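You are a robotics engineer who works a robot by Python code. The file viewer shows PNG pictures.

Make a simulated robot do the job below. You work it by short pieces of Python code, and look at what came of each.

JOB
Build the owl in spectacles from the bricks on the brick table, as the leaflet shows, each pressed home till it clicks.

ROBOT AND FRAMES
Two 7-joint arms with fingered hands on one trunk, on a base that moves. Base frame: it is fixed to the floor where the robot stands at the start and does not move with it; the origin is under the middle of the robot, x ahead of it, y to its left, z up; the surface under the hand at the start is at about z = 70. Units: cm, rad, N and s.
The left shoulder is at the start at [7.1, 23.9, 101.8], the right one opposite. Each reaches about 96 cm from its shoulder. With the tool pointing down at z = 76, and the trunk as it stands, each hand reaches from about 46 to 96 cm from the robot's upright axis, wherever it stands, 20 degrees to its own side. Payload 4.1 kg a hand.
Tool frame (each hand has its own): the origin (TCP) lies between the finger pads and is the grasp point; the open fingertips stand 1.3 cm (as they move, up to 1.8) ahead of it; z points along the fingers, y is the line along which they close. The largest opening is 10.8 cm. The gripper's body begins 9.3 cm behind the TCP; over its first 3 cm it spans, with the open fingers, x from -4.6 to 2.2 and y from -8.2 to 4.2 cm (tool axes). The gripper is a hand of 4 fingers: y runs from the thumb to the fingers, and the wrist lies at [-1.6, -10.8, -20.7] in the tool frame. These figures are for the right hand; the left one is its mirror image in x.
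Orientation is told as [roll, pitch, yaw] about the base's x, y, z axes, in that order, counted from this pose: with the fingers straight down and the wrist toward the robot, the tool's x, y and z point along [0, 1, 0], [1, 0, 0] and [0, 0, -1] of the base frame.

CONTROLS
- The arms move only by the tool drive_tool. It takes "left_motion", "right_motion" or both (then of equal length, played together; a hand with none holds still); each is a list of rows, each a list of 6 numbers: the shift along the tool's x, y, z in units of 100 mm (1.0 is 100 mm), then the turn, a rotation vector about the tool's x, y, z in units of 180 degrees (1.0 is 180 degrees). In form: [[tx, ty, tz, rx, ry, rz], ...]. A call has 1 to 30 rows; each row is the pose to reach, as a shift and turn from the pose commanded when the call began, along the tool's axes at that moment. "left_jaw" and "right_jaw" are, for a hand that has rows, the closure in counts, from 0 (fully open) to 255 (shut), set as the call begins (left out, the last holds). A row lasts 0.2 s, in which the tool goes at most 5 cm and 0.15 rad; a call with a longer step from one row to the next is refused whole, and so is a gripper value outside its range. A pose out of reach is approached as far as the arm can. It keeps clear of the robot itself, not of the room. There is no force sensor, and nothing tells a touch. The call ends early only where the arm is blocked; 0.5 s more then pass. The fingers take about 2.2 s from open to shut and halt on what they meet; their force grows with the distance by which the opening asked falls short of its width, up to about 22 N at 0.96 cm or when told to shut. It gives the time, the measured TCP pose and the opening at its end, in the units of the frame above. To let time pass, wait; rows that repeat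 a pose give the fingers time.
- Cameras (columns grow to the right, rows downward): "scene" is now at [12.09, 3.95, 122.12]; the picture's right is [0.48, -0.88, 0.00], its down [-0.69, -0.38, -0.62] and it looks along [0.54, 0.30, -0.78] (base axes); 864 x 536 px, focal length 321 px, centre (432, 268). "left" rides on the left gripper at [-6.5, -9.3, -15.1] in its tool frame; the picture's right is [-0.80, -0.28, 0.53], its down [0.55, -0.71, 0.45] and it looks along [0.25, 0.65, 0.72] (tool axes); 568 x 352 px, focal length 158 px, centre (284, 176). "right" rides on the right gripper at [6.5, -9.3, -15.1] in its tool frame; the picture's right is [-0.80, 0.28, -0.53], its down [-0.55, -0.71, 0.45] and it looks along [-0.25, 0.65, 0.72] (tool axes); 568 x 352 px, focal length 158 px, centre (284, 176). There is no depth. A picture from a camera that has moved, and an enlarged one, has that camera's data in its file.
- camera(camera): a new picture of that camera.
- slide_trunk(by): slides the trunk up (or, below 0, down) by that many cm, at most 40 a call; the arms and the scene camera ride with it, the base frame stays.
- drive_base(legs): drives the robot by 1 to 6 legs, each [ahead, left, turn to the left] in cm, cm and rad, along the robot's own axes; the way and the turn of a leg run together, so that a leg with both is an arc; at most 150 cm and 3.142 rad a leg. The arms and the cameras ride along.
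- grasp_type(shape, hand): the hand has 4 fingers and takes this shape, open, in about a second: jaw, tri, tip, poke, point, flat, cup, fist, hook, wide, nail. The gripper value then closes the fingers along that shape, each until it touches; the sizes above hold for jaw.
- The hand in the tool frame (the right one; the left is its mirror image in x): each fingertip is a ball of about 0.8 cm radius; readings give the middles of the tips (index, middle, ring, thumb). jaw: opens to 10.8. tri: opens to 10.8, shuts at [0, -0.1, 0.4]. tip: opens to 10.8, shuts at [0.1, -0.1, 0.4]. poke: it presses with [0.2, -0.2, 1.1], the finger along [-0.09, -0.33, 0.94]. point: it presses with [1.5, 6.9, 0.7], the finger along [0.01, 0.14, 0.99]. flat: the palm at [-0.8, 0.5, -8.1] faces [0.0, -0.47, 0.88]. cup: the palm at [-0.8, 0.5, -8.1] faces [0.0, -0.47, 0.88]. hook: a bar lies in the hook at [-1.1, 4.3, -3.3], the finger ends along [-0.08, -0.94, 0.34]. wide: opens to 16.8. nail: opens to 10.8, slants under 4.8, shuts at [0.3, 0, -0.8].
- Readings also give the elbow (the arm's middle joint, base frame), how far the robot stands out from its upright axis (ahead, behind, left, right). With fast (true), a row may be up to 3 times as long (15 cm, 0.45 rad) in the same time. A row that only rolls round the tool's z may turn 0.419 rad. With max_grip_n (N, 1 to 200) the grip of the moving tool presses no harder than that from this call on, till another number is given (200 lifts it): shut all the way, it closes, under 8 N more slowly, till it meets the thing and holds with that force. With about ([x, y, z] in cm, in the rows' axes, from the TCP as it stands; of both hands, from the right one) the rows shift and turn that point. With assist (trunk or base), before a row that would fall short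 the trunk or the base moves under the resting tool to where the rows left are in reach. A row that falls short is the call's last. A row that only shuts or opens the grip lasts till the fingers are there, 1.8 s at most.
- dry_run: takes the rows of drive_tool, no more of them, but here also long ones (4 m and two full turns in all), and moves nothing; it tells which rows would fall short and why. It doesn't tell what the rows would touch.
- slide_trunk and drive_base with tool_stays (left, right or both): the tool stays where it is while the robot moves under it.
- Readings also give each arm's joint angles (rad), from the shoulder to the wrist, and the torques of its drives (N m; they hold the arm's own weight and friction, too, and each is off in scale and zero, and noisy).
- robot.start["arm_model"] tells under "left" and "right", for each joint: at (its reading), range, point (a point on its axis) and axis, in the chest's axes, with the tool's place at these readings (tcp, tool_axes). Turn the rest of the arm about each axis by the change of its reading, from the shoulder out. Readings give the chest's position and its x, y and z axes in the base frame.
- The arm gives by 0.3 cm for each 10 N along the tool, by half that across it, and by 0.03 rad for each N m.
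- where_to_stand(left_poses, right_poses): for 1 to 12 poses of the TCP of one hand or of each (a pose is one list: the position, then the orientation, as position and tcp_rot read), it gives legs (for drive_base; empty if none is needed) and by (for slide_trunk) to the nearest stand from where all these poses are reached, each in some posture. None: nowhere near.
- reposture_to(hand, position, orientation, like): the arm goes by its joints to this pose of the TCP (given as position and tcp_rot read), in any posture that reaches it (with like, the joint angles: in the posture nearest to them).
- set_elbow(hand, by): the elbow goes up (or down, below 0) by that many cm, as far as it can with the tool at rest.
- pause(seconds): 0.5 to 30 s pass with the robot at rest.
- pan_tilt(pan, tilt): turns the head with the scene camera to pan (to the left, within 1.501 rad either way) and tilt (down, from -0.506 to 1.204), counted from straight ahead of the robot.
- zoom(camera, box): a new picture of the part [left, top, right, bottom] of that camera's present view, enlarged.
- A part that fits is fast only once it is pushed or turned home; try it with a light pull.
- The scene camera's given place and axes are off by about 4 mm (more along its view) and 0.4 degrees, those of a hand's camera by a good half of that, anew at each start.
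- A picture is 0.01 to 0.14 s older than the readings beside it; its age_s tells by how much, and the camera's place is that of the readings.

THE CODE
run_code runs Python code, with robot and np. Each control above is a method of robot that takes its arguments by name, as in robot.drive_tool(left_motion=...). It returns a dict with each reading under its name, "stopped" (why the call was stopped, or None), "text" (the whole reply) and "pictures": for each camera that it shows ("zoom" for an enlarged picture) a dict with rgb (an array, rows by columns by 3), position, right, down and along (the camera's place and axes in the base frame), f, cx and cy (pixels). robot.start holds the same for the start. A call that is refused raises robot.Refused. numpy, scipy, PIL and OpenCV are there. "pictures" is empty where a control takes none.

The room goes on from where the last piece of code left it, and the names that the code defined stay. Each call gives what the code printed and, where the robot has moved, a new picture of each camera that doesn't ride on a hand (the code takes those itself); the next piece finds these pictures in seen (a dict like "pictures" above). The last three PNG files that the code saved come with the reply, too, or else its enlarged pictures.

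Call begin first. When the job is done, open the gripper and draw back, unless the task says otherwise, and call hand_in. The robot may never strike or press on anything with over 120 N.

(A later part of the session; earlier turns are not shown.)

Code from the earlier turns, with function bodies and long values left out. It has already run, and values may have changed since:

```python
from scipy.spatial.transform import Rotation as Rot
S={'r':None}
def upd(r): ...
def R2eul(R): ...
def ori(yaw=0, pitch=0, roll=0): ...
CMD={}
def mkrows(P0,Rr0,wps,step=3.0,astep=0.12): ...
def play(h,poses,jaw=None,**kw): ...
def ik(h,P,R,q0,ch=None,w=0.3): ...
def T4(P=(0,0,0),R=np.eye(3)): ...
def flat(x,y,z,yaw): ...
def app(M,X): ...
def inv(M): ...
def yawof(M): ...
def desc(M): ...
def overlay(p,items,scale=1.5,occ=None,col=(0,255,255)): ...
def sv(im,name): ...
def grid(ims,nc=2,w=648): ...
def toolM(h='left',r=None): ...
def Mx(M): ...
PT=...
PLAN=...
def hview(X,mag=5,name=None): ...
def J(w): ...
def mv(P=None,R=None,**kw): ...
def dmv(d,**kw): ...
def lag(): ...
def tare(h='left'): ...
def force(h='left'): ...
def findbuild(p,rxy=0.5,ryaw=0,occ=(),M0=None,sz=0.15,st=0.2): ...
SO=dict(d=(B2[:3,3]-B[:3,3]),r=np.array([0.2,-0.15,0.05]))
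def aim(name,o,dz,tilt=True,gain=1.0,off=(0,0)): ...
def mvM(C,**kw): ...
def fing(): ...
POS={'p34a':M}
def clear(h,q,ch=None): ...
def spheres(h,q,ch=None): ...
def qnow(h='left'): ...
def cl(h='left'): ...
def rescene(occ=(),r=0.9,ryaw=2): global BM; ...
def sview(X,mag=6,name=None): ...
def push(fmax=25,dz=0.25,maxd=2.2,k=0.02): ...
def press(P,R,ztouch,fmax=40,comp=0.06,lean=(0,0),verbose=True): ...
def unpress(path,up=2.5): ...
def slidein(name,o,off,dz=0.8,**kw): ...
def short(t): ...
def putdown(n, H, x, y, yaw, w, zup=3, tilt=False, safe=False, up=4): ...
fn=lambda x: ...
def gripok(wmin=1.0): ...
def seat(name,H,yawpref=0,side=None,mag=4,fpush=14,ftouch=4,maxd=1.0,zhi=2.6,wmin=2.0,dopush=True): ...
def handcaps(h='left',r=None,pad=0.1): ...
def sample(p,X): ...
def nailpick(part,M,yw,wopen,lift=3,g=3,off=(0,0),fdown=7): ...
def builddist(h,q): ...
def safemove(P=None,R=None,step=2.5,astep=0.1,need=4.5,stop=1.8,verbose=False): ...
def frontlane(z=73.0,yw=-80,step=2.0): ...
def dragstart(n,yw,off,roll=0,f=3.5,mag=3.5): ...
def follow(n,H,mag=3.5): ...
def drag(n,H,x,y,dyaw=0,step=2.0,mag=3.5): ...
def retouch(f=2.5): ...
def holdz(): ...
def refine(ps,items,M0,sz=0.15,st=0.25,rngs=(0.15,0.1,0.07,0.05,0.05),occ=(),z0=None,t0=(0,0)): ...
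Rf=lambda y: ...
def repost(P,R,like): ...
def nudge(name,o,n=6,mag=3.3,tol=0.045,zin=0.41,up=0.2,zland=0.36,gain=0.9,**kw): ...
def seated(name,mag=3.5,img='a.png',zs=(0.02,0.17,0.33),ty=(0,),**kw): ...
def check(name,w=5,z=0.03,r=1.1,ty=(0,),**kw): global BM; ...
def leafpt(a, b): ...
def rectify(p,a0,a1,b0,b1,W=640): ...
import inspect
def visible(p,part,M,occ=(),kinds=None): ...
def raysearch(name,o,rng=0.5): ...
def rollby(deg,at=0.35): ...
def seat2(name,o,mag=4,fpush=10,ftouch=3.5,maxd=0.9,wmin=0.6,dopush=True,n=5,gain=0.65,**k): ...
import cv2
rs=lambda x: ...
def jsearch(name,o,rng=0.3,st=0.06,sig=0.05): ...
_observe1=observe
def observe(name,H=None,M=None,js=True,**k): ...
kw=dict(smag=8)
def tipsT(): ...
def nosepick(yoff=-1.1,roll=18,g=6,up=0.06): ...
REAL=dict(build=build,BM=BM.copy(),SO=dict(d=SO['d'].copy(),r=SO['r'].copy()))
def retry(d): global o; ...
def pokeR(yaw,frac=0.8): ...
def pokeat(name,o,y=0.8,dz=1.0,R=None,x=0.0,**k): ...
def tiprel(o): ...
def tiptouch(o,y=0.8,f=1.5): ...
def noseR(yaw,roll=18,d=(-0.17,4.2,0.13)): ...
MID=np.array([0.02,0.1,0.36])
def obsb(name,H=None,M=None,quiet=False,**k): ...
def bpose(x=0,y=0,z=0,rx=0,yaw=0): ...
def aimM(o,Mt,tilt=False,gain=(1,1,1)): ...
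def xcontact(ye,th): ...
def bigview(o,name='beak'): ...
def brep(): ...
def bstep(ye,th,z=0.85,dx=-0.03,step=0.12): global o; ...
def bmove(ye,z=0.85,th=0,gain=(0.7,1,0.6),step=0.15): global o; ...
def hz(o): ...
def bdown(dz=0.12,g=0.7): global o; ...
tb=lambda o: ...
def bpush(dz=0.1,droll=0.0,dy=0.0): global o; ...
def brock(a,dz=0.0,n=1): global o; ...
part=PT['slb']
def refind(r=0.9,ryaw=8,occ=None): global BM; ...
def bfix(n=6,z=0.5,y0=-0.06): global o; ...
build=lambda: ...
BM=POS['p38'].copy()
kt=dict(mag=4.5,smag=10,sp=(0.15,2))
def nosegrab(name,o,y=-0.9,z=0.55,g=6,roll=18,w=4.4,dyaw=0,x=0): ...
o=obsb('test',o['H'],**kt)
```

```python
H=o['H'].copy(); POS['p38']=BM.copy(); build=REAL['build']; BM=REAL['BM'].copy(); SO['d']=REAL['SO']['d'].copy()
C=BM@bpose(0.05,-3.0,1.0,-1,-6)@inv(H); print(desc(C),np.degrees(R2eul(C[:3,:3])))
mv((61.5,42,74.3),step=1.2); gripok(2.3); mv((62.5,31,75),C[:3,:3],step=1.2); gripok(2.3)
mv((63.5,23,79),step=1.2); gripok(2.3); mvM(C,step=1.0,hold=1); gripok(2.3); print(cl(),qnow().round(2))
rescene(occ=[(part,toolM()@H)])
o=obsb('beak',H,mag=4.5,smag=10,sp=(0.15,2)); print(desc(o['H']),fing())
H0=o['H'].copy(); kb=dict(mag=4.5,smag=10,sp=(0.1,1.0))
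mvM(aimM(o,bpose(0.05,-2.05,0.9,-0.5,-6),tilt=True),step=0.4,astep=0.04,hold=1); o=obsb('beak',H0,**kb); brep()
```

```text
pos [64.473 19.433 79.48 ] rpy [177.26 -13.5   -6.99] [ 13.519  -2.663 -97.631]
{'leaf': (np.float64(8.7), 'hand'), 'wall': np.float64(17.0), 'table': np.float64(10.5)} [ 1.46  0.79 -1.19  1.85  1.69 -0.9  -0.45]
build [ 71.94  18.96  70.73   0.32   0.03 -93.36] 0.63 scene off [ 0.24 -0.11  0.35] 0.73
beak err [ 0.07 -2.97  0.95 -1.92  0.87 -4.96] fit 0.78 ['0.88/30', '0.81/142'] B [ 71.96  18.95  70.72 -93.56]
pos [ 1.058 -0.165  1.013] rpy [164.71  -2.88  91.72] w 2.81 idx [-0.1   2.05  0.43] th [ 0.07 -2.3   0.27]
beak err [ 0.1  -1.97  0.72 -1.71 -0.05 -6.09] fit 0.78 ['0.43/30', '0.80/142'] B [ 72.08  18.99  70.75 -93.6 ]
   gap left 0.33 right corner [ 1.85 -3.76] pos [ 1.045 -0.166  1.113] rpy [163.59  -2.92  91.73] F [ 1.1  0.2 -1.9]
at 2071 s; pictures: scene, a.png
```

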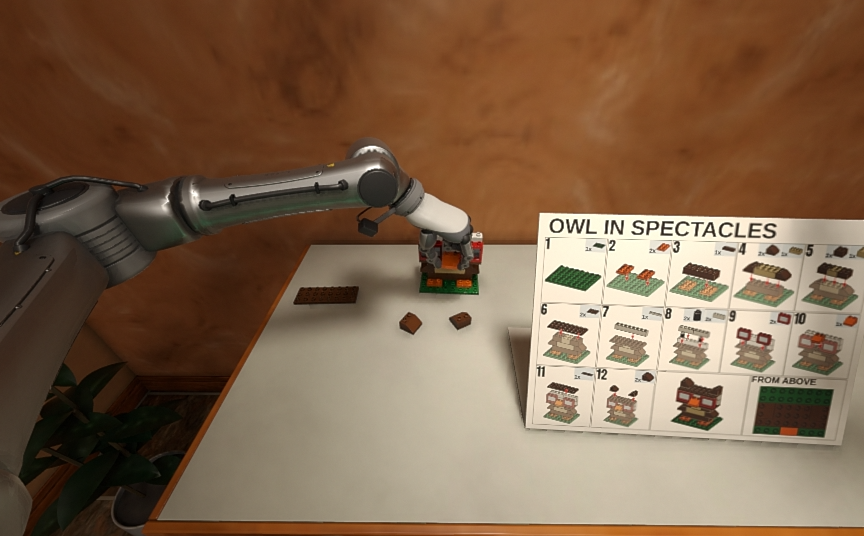

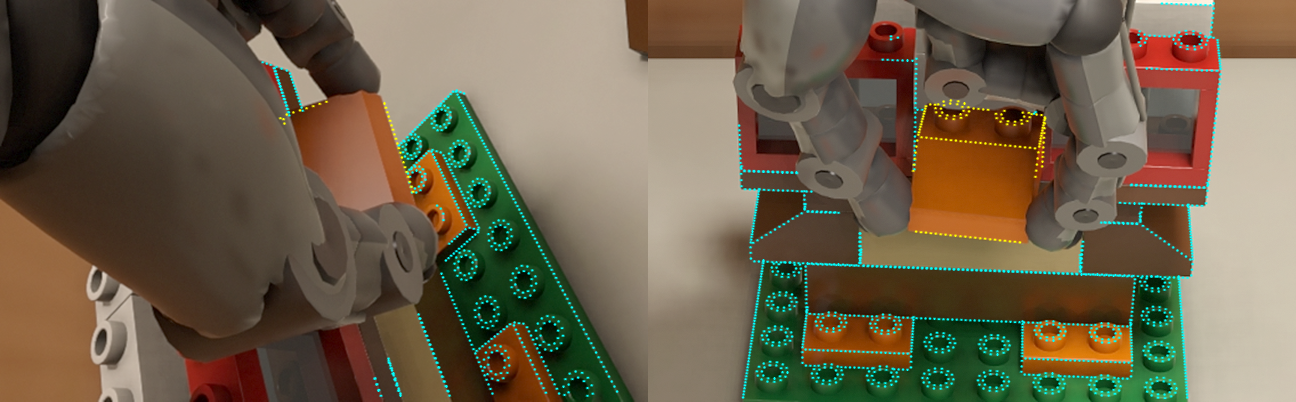

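```python
tare()
mvM(aimM(o,bpose(-0.03,-1.58,0.88,0,-6),gain=(0.8,0.95,0.7)),step=0.15,hold=1); o=obsb('beak',H0,**kb); brep()
for k in range(3):
    e=o['e']; g=e[0]-xcontact(e[1],e[5])
    if g<0.0 and e[1]>-1.66: break
    dmv(BM[:3,:3]@np.array([-g-0.04,0.7*(-1.55-e[1]),0.5*(0.88-e[2])]),step=0.07,hold=1); o=obsb('beak',H0,**kb); brep()
```

```text
beak err [-0.06 -1.72  0.93  0.85 -0.03 -5.95] fit 0.79 ['0.88/30', '0.72/131'] B [ 72.07  18.97  70.68 -93.62]
   gap left 0.15 right corner [ 1.69 -3.5 ] pos [ 1.095 -0.137  1.046] rpy [166.29  -2.95  91.67] F [-0.5  0.8  0. ]
beak err [-0.21 -1.54  0.92  1.2  -0.88 -6.43] fit 0.77 ['0.84/32', '0.73/126'] B [ 71.99  18.95  70.63 -93.69]
   gap left -0.01 right corner [ 1.55 -3.34] pos [ 1.093 -0.148  1.081] rpy [166.59  -1.93  91.85] F [-0.9  0.5  0.3]
at 2073 s; pictures: scene, a.png
```

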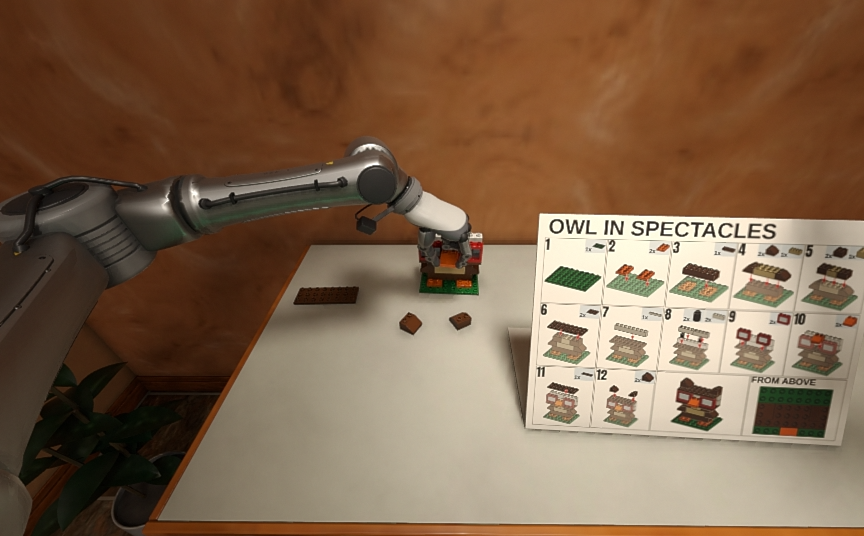

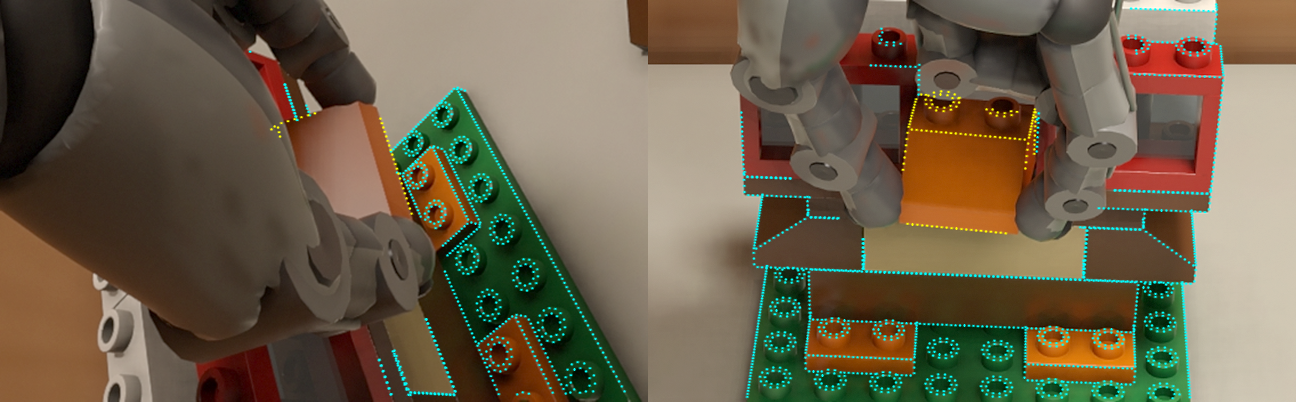

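```python
bstep(-1.2,-4.0,dx=-0.05)
if o['e'][1]>-1.33:
    bstep(-0.92,-1.5,dx=-0.02)
    if o['e'][1]>-1.08: bmove(-0.4,th=-0.3); bmove(0.1,z=0.75)
print(fing(),tb(o))
```

```text
beak err [-0.1  -1.25  0.84  1.19 -1.08 -3.7 ] fit 0.77 ['0.85/33', '0.74/135'] B [ 71.98  19.12  70.66 -93.89]
   gap left 0.01 right corner [ 1.59 -2.97] pos [ 1.046 -0.202  0.981] rpy [166.8   -1.74  91.9 ] F [-1.3  0.6  0.1]
beak err [-0.03 -0.95  0.87 -0.58 -1.17 -0.64] fit 0.77 ['0.92/30', '0.79/122'] B [ 72.03  19.02  70.73 -93.91]
   gap left 0.01 right corner [ 1.58 -2.58] pos [ 1.068 -0.164  0.992] rpy [164.77  -1.8   90.72] F [-0.7  0.4 -0.7]
beak err [ 0.02 -0.56  0.97 -1.09 -1.8  -0.61] fit 0.78 ['0.93/29', '0.82/130'] B [ 72.02  19.02  70.76 -93.8 ]
    pos [ 1.076 -0.169  1.038] rpy [164.3   -1.51  91.17] F [-0.7  0.8 -1. ]
beak err [-0.01 -0.18  0.82 -0.47 -1.5  -0.04] fit 0.79 ['0.83/29', '0.86/116'] B [ 72.04  19.16  70.76 -93.76]
    pos [ 1.073 -0.166  1.006] rpy [164.91  -1.74  91.07] F [-1.1  0.3 -0.4]
w 2.92 idx [0.02 2.01 0.44] th [ 0.06 -2.35  0.26] [[ 2.16 -4.52  8.27]
 [-2.21 -4.57  8.19]]
at 2077 s; pictures: scene, a.png
```

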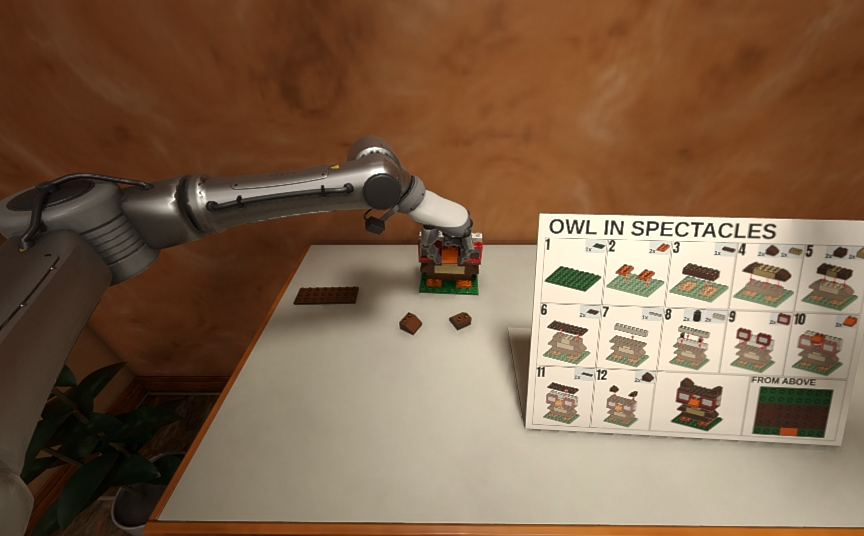

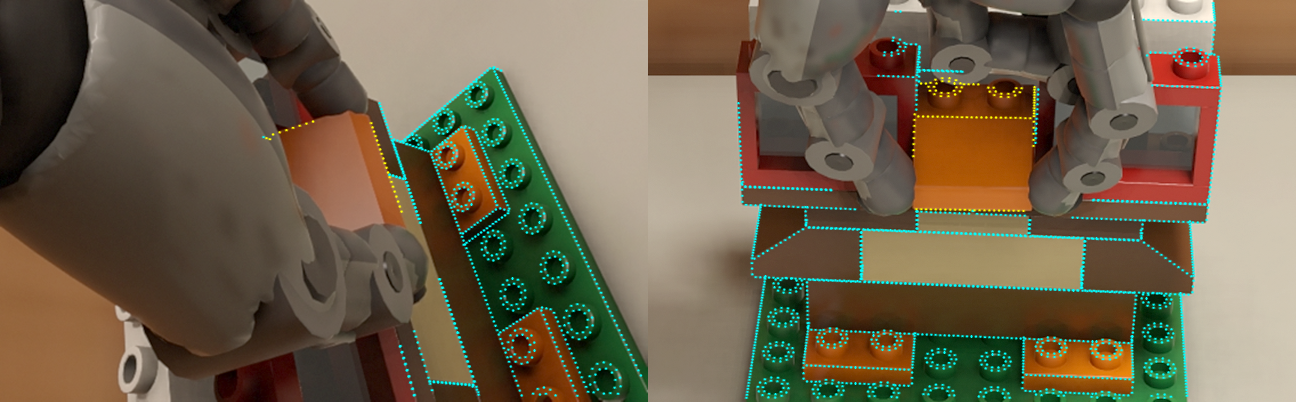

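```python
for k in range(4):
    y0=o['e'][1]; bmove(min(y0+0.3,0.45),z=0.62,gain=(0.5,1,0.6)); print('     tips',tb(o)[:,1],'B',Mx(o['B'])[[0,1,5]].round(2))
    if o['e'][1]>0.36 or (k>1 and o['e'][1]-y0<0.03): break
```

```text
beak err [ 0.05 -0.07  0.7  -0.61 -1.51  0.3 ] fit 0.78 ['0.90/29', '0.79/128'] B [ 72.16  19.1   70.76 -93.77]
    pos [ 1.063 -0.173  0.962] rpy [164.72  -1.54  91.22] F [-0.9  0.9 -1. ]
     tips [-4.37 -4.46] B [ 72.16  19.1  -93.77]
beak err [-0.01  0.23  0.7   0.88 -1.2  -0.12] fit 0.77 ['0.90/30', '0.76/126'] B [ 72.11  19.21  70.77 -93.98]
    pos [ 1.094 -0.171  0.97 ] rpy [166.44  -1.89  91.41] F [-0.7 -0.  -0.7]
     tips [-4.11 -4.18] B [ 72.11  19.21 -93.98]
beak err [-0.    0.26  0.58 -0.62 -1.6   0.55] fit 0.77 ['0.93/29', '0.81/110'] B [ 72.08  19.27  70.73 -94.28]
    pos [ 1.058 -0.192  0.964] rpy [164.99  -1.61  90.95] F [-1.3  0.9 -0.1]
     tips [-4.04 -4.12] B [ 72.08  19.27 -94.28]
at 2080 s; pictures: scene, a.png
```

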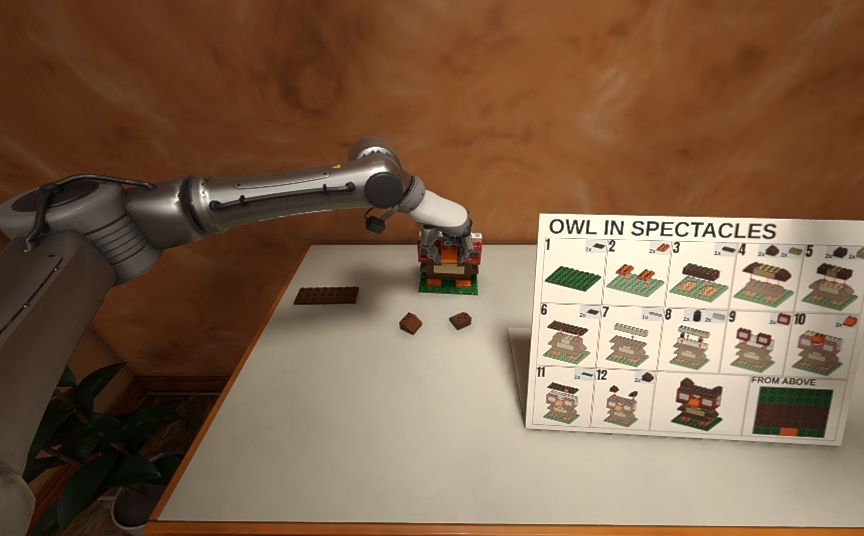

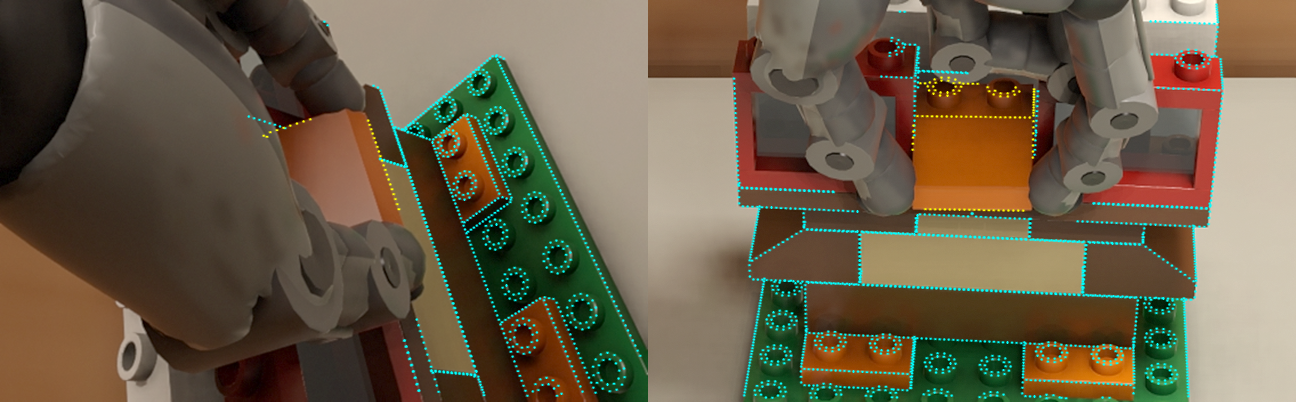

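```python
dmv(BM[:3,:3]@np.array([0,0.15,-0.08]),step=0.08,hold=1); o=obsb('beak',H0,**kb); print(tb(o)[:,1],force().round(1))
dmv(BM[:3,:3]@np.array([0,0.05,0.44-o['e'][2]]),step=0.08,hold=1); o=obsb('beak',H0,**kb); print(tb(o)[:,1],force().round(1))
bigview(o)
```

```text
beak err [ 0.01  0.24  0.5  -0.59 -1.55  0.43] fit 0.78 ['0.79/33', '0.77/124'] B [ 72.08  19.28  70.73 -94.23]
[-4.04 -4.  ] [-0.7  0.9 -0.4]
  (search moved [-0.12  0.03  0.19  9.  ] )
beak err [-0.02  0.35  0.54  6.57 -1.33  0.56] fit 0.77 ['0.82/33', '0.69/109'] B [ 72.05  19.11  70.67 -94.41]
[-4.01 -4.03] [-1.2  0.6 -0.3]
at 2082 s; pictures: scene, a.png, b.png
```

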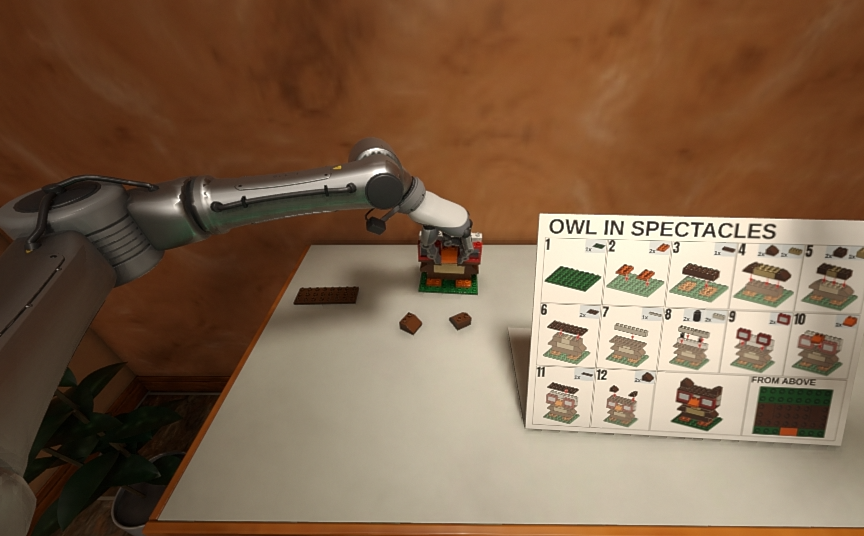

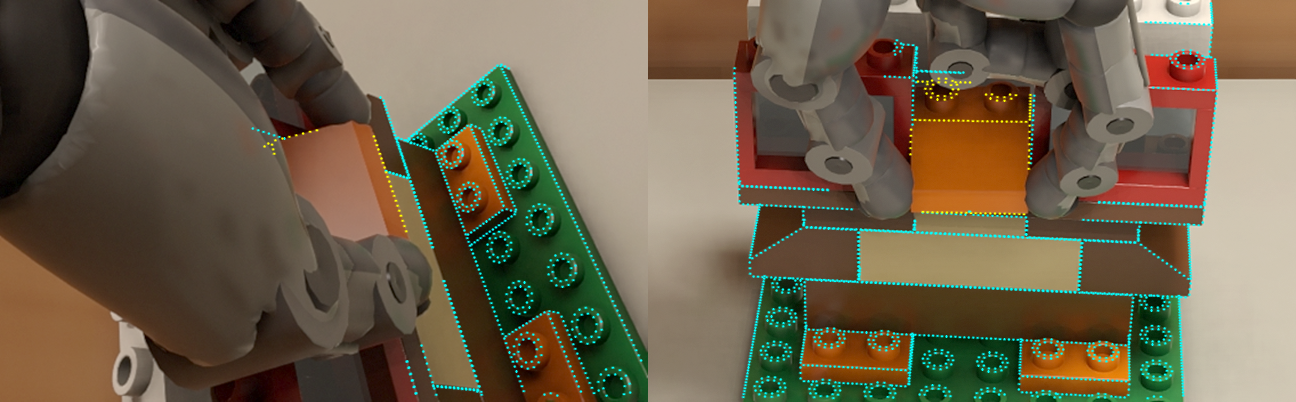

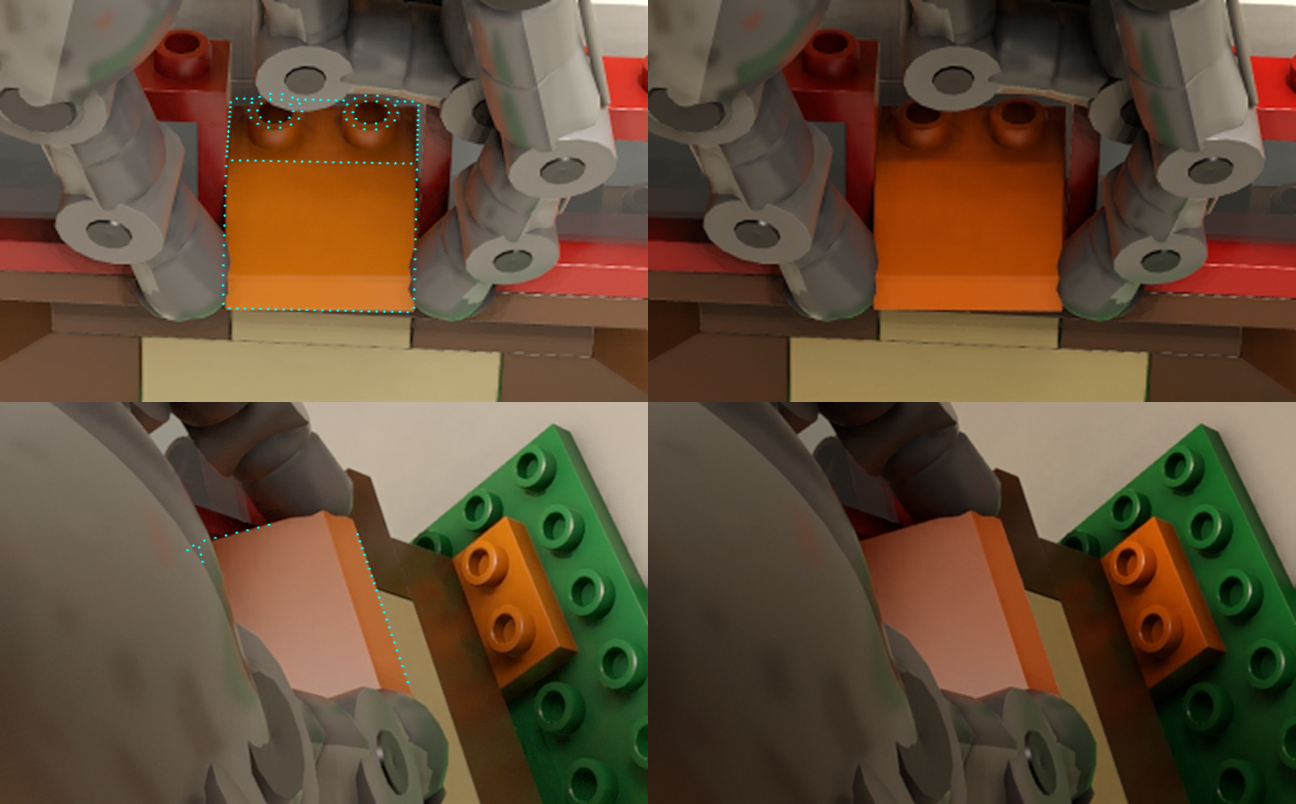

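```python
o=_observe1('beak',H=H0,mag=4.5,smag=10,sp=(0.1,0.7),search=0)
if o['e'][1]>0.22:
    for w in (3.3,3.8): mv(jaw=J(w),hold=3,max_grip_n=5); print(fing())
    o=_observe1('beak',M=bpose(0,o['e'][1],0.45),mag=4.5,smag=10,sp=(0.15,2),search=0)
```

```text
beak err [ 0.06  0.31  0.38 -0.69 -0.72  0.13] fit 0.76 ['0.90/30', '0.52/125'] B [ 72.04  19.11  70.68 -94.39]
w 3.47 idx [0.01 2.25 0.38] th [ 0.23 -2.59  0.26]
w 3.97 idx [0.02 2.71 0.39] th [ 0.21 -2.73  0.33]
beak err [ 0.04  0.32  0.43 -0.02  0.04 -0.27] fit 0.78 ['0.89/44', '0.91/106'] B [ 72.08  19.11  70.68 -94.5 ]
at 2085 s; pictures: scene, a.png
```

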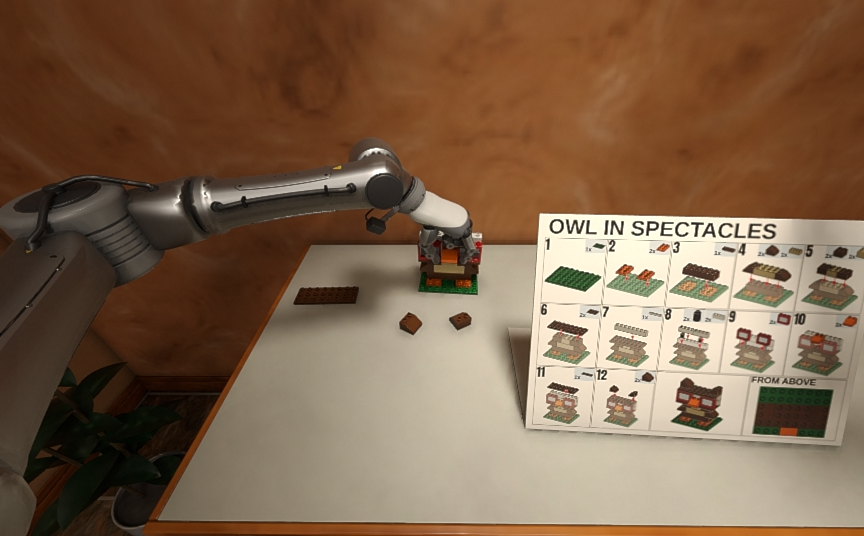

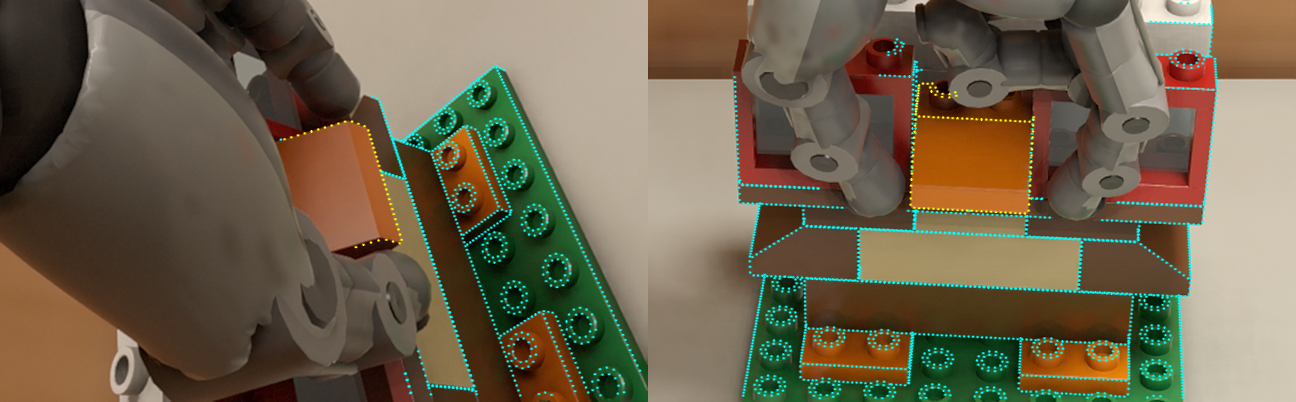

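```python
mv(jaw=J(4.6),hold=3); dmv(BM[:3,:3]@np.array([0,-1.0,0.3]),step=0.4); dmv(BM[:3,:3]@np.array([0,-2.0,3.5]),step=1.0,hold=1)
o=_observe1('beak',M=o['Mr'],mag=4,smag=10,sp=(0.15,2),search=0); MB=o['Mr'].copy()
def diagR(roll=-10,pitch=-45): return ori(yawof(BM)+90,pitch,0)@Rot.from_euler('y',roll,degrees=True).as_matrix()
for rl in (-10,10): print(rl,diagR(rl)[:,2].round(2))
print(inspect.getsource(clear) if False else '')
for n,c,r in spheres('left',qnow()): print(n,np.round(c,1),r)
```

```text
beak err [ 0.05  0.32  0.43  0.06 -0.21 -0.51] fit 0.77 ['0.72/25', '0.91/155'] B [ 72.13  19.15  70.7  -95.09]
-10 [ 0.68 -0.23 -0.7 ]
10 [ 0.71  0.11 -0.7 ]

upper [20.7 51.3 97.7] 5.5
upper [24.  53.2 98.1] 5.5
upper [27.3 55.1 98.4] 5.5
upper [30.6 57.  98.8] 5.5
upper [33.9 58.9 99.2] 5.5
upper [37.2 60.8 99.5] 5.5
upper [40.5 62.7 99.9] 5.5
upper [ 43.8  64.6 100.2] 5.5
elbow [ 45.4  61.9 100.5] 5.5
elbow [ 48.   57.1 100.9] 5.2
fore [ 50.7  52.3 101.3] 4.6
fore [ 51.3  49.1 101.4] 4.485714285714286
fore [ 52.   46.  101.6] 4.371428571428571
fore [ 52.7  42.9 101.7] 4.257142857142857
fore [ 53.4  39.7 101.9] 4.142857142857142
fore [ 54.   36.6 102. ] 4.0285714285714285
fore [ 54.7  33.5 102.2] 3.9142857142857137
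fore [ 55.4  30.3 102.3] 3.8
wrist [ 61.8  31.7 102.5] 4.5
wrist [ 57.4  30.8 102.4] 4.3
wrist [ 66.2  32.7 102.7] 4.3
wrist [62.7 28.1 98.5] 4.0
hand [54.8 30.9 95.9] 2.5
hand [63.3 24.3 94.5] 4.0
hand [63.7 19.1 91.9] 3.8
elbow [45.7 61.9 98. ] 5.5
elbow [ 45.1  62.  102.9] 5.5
at 2089 s; pictures: scene, a.png
```

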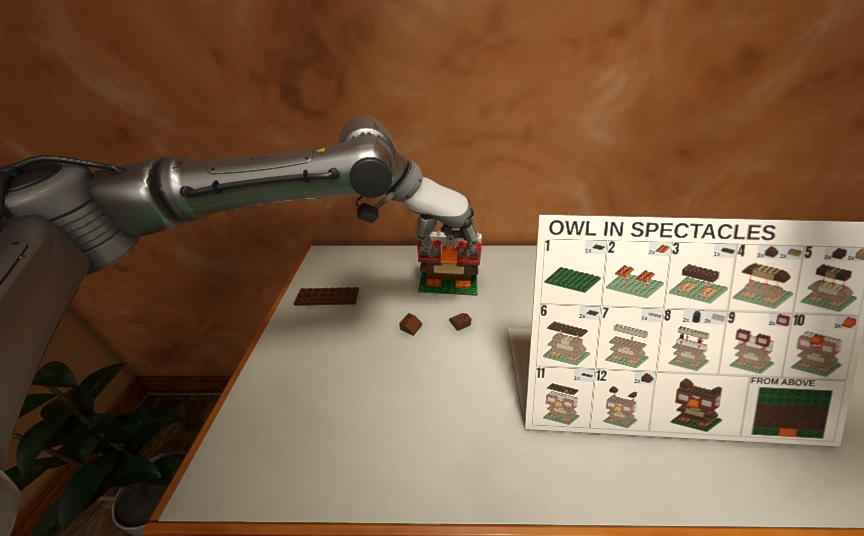

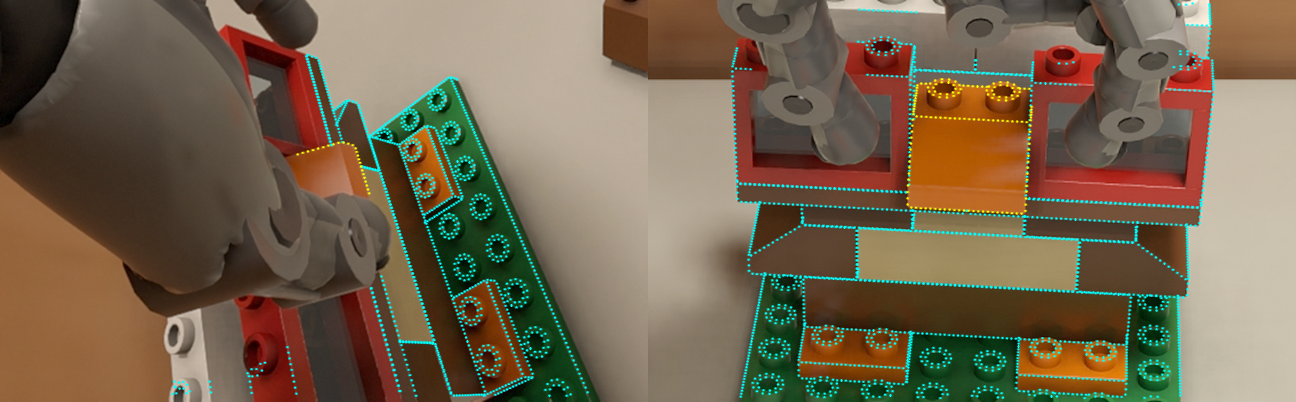

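```python
RD=diagR(-15)
def go2(P,R,step=2.0,astep=0.08,tab=6):
    P0,R0_=CMD['left']
    for Pi,Ri in mkrows(P0,R0_,[(np.array(P,float),R)],step,astep):
        for k in range(3):
            qp,err=ik('left',Pi,Ri,qnow(),w=1.0); c=clear('left',qp)
            el=[s for s in spheres('left',qp) if s[0]=='elbow'][0][1]
            if el[2]<90: upd(robot.set_elbow(hand='left',by=4))
            else: break
        if c['leaf'][0]<2.0 or c['wall']<2 or err>0.7: raise Exception('too close %s %s %.1f'%(c,Pi,err))
        r=play('left',[(Pi,Ri)])
        if r.get('stopped'): raise Exception('stopped')
    print(cl(),qnow().round(2),'elbow',[s for s in spheres('left',qnow()) if s[0]=='elbow'][0][1].round(1),lag().round(2))
mv(jaw=J(4.4)); go2((63,24,86),ori(-60,-15,0)); go2((64,22,86),RD)
```

```text
{'leaf': (np.float64(14.5), 'hand'), 'wall': np.float64(21.2), 'table': np.float64(17.0)} [ 1.42  1.02 -1.16  2.12  1.3  -0.75  0.5 ] elbow [41.  68.9 99.9] [-0.01 -0.13  0.23]
{'leaf': (np.float64(10.7), 'hand'), 'wall': np.float64(25.4), 'table': np.float64(7.5)} [ 1.23  0.8  -1.4   2.27 -0.17 -1.4   1.84] elbow [43.8 64.1 90.2] [-0.1  -0.16 -0.12]
at 2104 s; pictures: scene
```

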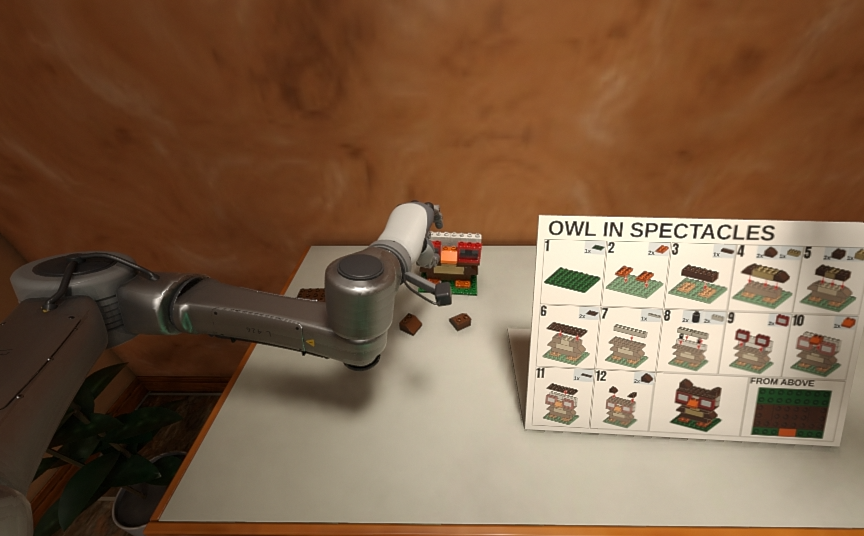

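```python
for n,c,r in spheres('left',qnow()):
    if c[2]-r<86: print(n,np.round(c,1),round(r,1),'bottom',round(c[2]-r,1))
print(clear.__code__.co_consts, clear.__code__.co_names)
X=app(BM@MB,(0,-0.335,1.125)); P=X-RD@np.array([0.02,0,0.35]); print(P)
for up in (0,1):
    q=qnow()
    for Pi,Ri in mkrows(CMD['left'][0],CMD['left'][1],[(P,RD)],1,0.1): q,err=ik('left',Pi,Ri,q,w=1.0)
    print(q.round(2),clear('left',q)); print([(n,np.round(c,1).tolist(),round(c[2]-r,1)) for n,c,r in spheres('left',q) if c[2]-r<80]); break
```

```text
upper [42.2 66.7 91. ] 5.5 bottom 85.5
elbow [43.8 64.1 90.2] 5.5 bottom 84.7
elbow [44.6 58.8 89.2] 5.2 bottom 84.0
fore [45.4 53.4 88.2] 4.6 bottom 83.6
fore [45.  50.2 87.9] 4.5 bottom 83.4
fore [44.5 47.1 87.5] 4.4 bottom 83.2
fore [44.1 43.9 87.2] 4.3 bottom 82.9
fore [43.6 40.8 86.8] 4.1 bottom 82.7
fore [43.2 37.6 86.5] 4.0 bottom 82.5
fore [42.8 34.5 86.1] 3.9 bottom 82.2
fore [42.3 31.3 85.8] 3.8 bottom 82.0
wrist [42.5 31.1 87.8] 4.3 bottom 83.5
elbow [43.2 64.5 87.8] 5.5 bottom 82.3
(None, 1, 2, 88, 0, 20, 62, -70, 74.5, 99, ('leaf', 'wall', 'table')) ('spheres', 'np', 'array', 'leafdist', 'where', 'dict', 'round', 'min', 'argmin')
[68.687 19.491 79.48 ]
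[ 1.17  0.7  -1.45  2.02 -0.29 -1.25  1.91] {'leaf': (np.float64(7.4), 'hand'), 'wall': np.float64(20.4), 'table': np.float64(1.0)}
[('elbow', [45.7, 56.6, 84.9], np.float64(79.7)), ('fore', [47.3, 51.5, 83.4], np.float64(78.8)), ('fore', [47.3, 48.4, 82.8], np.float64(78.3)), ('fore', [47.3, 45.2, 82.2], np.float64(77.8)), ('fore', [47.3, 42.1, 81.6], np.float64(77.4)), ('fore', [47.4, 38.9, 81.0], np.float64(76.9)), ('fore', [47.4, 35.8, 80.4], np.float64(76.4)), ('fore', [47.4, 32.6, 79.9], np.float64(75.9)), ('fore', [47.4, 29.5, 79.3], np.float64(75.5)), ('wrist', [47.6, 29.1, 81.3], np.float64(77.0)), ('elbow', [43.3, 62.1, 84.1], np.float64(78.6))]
at 2104 s; pictures: none, as the robot has not moved
```

```python
upd(robot.set_elbow(hand='left',by=3))
MIDD=np.array([0.05,-0.05,0.35]); P=X-RD@MIDD
go2(P-4.5*RD[:,2]+[0,0,1],RD); go2(P-3.0*RD[:,2],RD,step=1); mv(hold=2); print(fing())
p=hview(app(BM@MB,(0,0,1)),3.5); B,i=findbuild(p,0.5,1,occ=[(part,BM@MB)]); print(desc(B),i['good'])
ps=sview(app(BM@MB,(0,0,1))+SO['d'],9)
its=[(q_,B@m) for q_,m in build()]+[(part,B@MB,(255,255,0))]
sv(grid([overlay(p,its,648/568),cv2.resize(np.asarray(ps['rgb']),(648,402))]),'a.png')
print('tips in beak frame',app(inv(B@MB)@p['tool'],np.array(S['r']['left_fingertips'])[[0,3]]).round(2))
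```

```text
{'leaf': (np.float64(8.7), 'hand'), 'wall': np.float64(23.7), 'table': np.float64(5.4)} [ 1.32  0.79 -1.55  2.19 -0.2  -1.36  1.99] elbow [44.9 62.9 92.7] [-0.02 -0.08 -0.2 ]
{'leaf': (np.float64(8.0), 'hand'), 'wall': np.float64(22.6), 'table': np.float64(3.3)} [ 1.29  0.77 -1.55  2.13 -0.24 -1.33  2.  ] elbow [44.9 62.4 91.1] [ 0.09 -0.07 -0.25]
w 4.61 idx [0.03 2.99 0.37] th [ 0.3  -3.11  0.29]
pos [72.319 19.218 70.622] rpy [  0.06   0.14 -95.34] 0.6238533687757716
tips in beak frame [[-0.61 -0.3   5.08]
 [-0.84 -4.64  0.79]]
at 2109 s; pictures: scene, a.png
```

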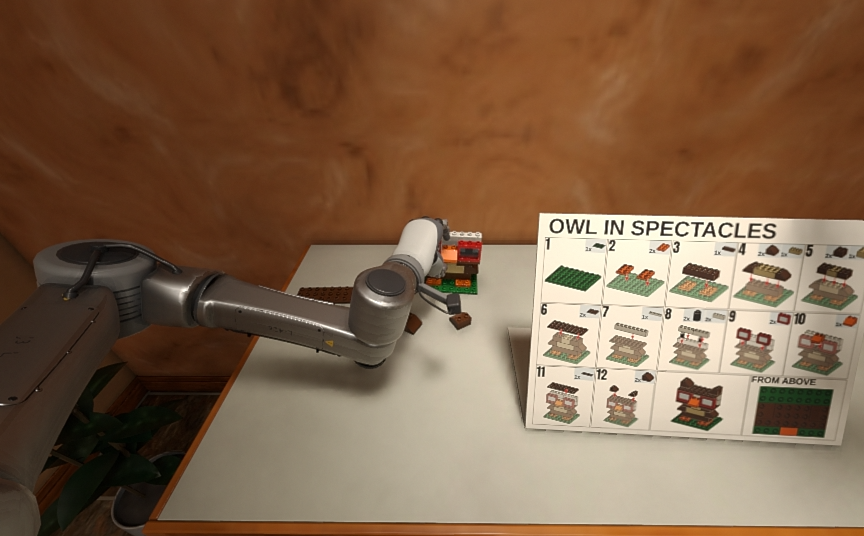

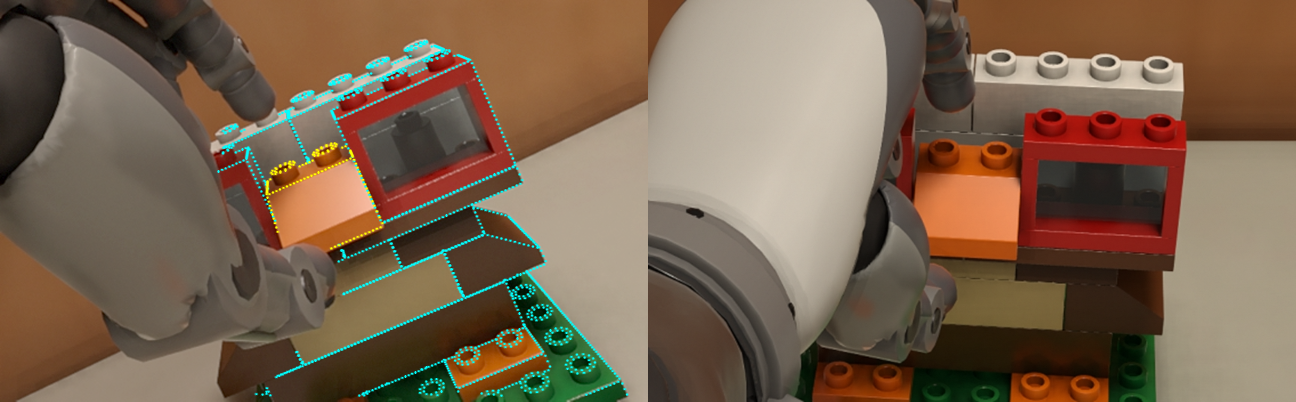

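```python
BM=flat(B[0,3],B[1,3],BM[2,3],yawof(B)); PLAN['beak']=('sl',PLAN['beak'][1]); part=PT['sl']
mv(jaw=J(3.95),hold=4,max_grip_n=3); print(fing())
def obd(M,sp=(0.1,1.5),quiet=False): return _observe1('beak',M=M,mag=4,smag=10,sp=sp,search=0,quiet=quiet)
def tipsb(o): return app(inv(o['Mw'])@o['tool'],np.array(S['r']['left_fingertips'])[[0,3]])
o=obd(MB,sp=(0.02,0.3)); t=tipsb(o); print(t.round(2))
tgt=np.array([0,-0.335,1.15]); tare()
for back in (1.2,0.4,0,0):
    t=tipsb(o); m=t.mean(0); m[0]=0.7*t[0,0]+0.3*t[1,0]; d=o['Mw'][:3,:3]@(tgt-m)-back*RD[:,2]
    if back==0 and np.abs(d).max()<0.07: break
    dmv(d*(1 if back else 0.8),step=0.4,hold=1); o=obd(MB,sp=(0.03,0.5)); print('  tips',tipsb(o).round(2).tolist(),'F',force().round(1),cl()['table'])
```

```text
w 4.07 idx [0.02 2.66 0.38] th [ 0.21 -2.85  0.33]
beak err [ 0.04  0.32  0.43  0.07 -0.25 -0.51] fit 0.77 ['0.84/154', '0.76/156'] B [ 72.34  19.21  70.61 -95.25]
[[-0.58 -0.52  4.87]
 [-0.75 -4.44  1.  ]]
beak err [ 0.04  0.32  0.43  0.   -0.28 -0.49] fit 0.77 ['0.79/140', '0.79/120'] B [ 72.29  19.22  70.71 -95.26]
  tips [[-0.3, 0.83, 3.96], [-0.47, -3.09, 0.09]] F [ 1.6 -0.7 -0.4] 2.4
beak err [ 0.04  0.32  0.43  0.03 -0.26 -0.45] fit 0.78 ['0.86/151', '0.79/104'] B [ 72.26  19.26  70.65 -95.31]
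  tips [[-0.03, 1.41, 3.36], [-0.2, -2.51, -0.52]] F [-0.2  0.4 -0.2] 1.8
beak err [ 0.04  0.32  0.43  0.04 -0.27 -0.45] fit 0.77 ['0.84/152', '0.78/103'] B [ 72.23  19.06  70.64 -95.31]
  tips [[0.05, 1.5, 3.14], [-0.12, -2.42, -0.73]] F [-1.1  0.6 -0.4] 1.4
beak err [ 0.04  0.32  0.43  0.04 -0.25 -0.48] fit 0.77 ['0.86/145', '0.76/102'] B [ 72.23  19.22  70.56 -95.29]
  tips [[0.11, 1.6, 3.13], [-0.06, -2.32, -0.74]] F [-1.1  0.6  0.1] 1.5
at 2114 s; pictures: scene, a.png
```

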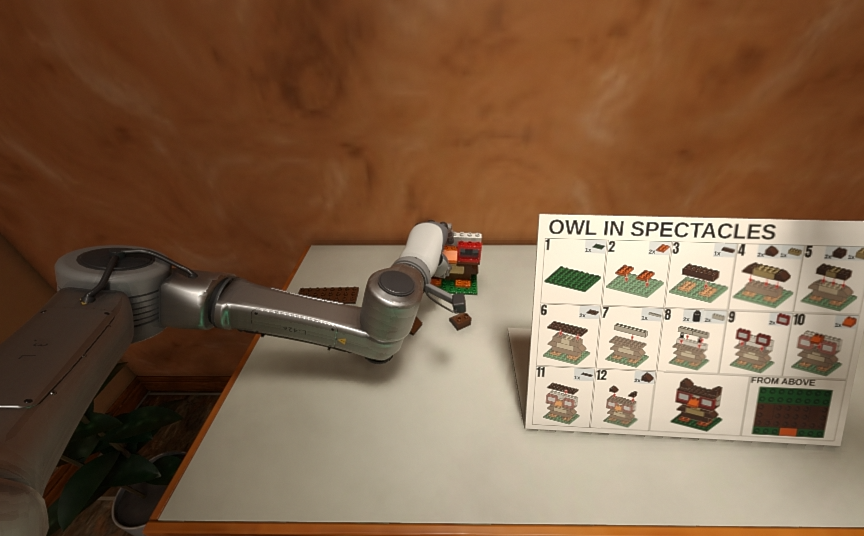

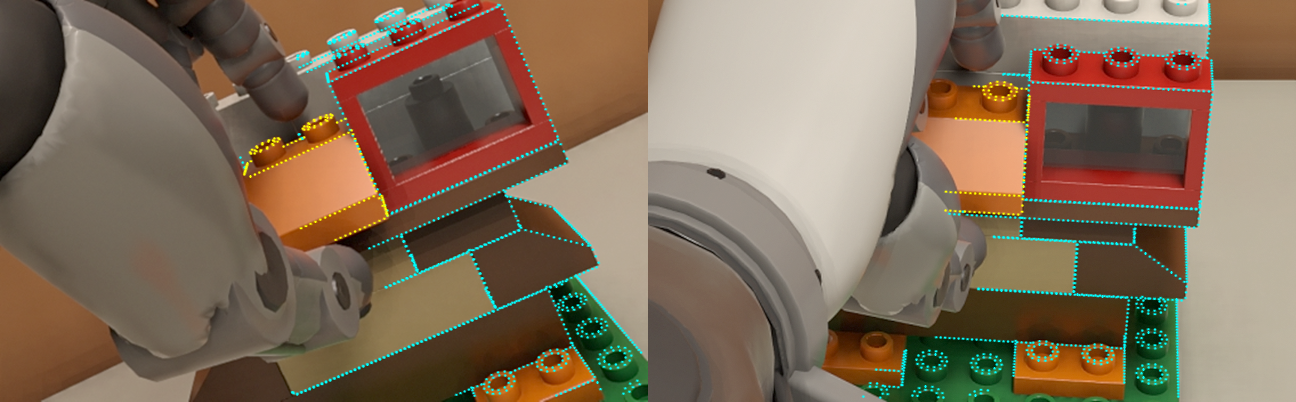

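```python
dmv(BM[:3,:3]@np.array([-0.06,0.0,-0.03]),hold=1); tare()
mv(jaw=255,hold=5,max_grip_n=3); print(fing(),force().round(1))
o=obd(MB,sp=(0.2,5)); print('tips',tipsb(o).round(2).tolist(),'hole',hz(o).round(2))
```

```text
w 2.51 idx [0.   2.08 0.52] th [ 0.08 -2.14  0.19] [-0.8  0.6  2.3]
beak err [ 0.01  0.47  0.46 -1.1   0.22  0.45] fit 0.76 ['0.78/94', '0.64/72'] B [ 72.29  19.24  70.73 -95.28]
tips [[0.07, 1.01, 2.7], [-0.1, -2.15, -0.12]] hole [0.   0.47 0.45]
at 2116 s; pictures: scene, a.png
```

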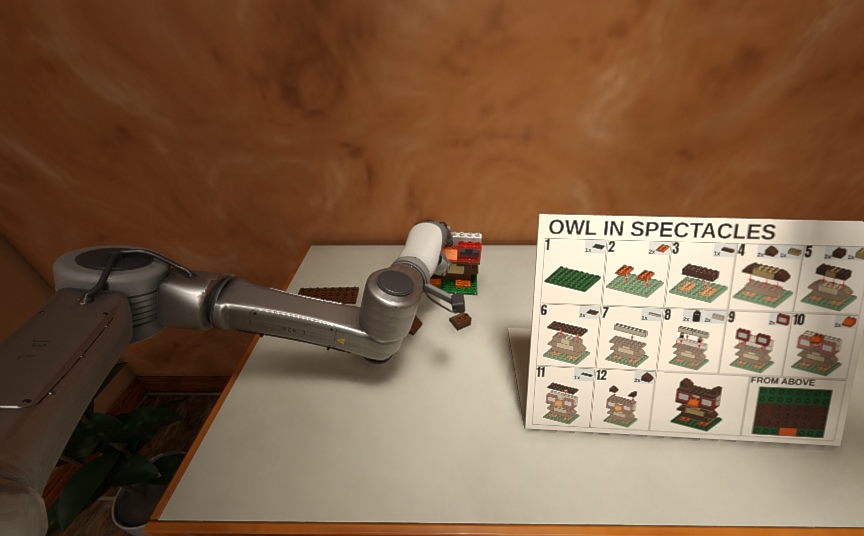

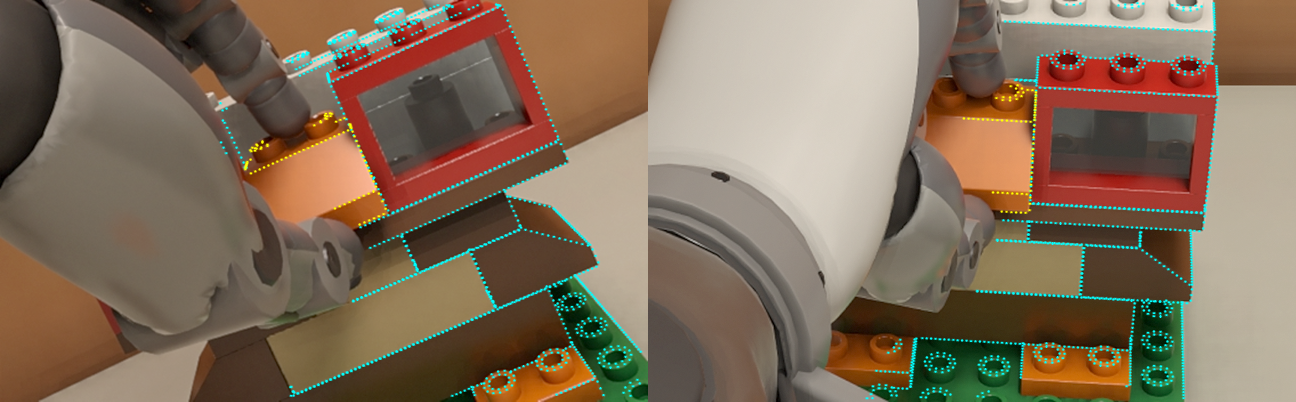

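```python
mv(jaw=J(3.95),hold=4,max_grip_n=3); o=obd(o['Mr'],sp=(0.15,3)); MB=o['Mr'].copy(); print('tips',tipsb(o).round(2).tolist())
tgt=np.array([0,-0.31,0.95]); tare()
for k in range(4):
    t=tipsb(o); m=t.mean(0); m[0]=0.7*t[0,0]+0.3*t[1,0]; d=o['Mw'][:3,:3]@(tgt-m)
    if np.abs(d).max()<0.06: break
    dmv(d*0.8,step=0.2,hold=1); o=obd(MB,sp=(0.05,0.7),quiet=True); print('  tips',tipsb(o).round(2).tolist(),'hole',hz(o).round(2),'F',force().round(1))
tare(); mv(jaw=255,hold=5,max_grip_n=3); print(fing(),force().round(1))
o=obd(MB,sp=(0.2,5)); print('tips',tipsb(o).round(2).tolist(),'hole',hz(o).round(2))
```

```text
beak err [ 0.    0.63  0.46 -1.03  0.51  0.6 ] fit 0.75 ['0.68/147', '0.79/104'] B [ 72.3   19.23  70.73 -95.31]
tips [[0.11, 1.35, 3.17], [-0.2, -2.61, -0.86]]
  tips [[0.01, 1.65, 2.98], [-0.3, -2.3, -1.05]] hole [-0.01  0.64  0.44] F [ 0.8 -0.2  0.1]
  tips [[0.06, 1.55, 2.99], [-0.2, -2.4, -1.06]] hole [-0.01  0.64  0.44] F [ 1.6 -0.8  0.1]
  tips [[0.03, 1.62, 2.99], [-0.22, -2.34, -1.06]] hole [-0.01  0.64  0.44] F [ 1.7 -0.7 -0.2]
w 3.19 idx [0.02 2.41 0.39] th [ 0.1  -2.21  0.27] [-0.4  0.2 -0. ]
beak err [ 0.01  0.68  0.54 -4.23  0.24  0.25] fit 0.77 ['0.74/120', '0.85/80'] B [ 72.25  19.09  70.74 -95.24]
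tips [[0.0, 1.12, 2.74], [-0.1, -1.98, -0.68]] hole [0.   0.68 0.48]
at 2122 s; pictures: scene, a.png
```

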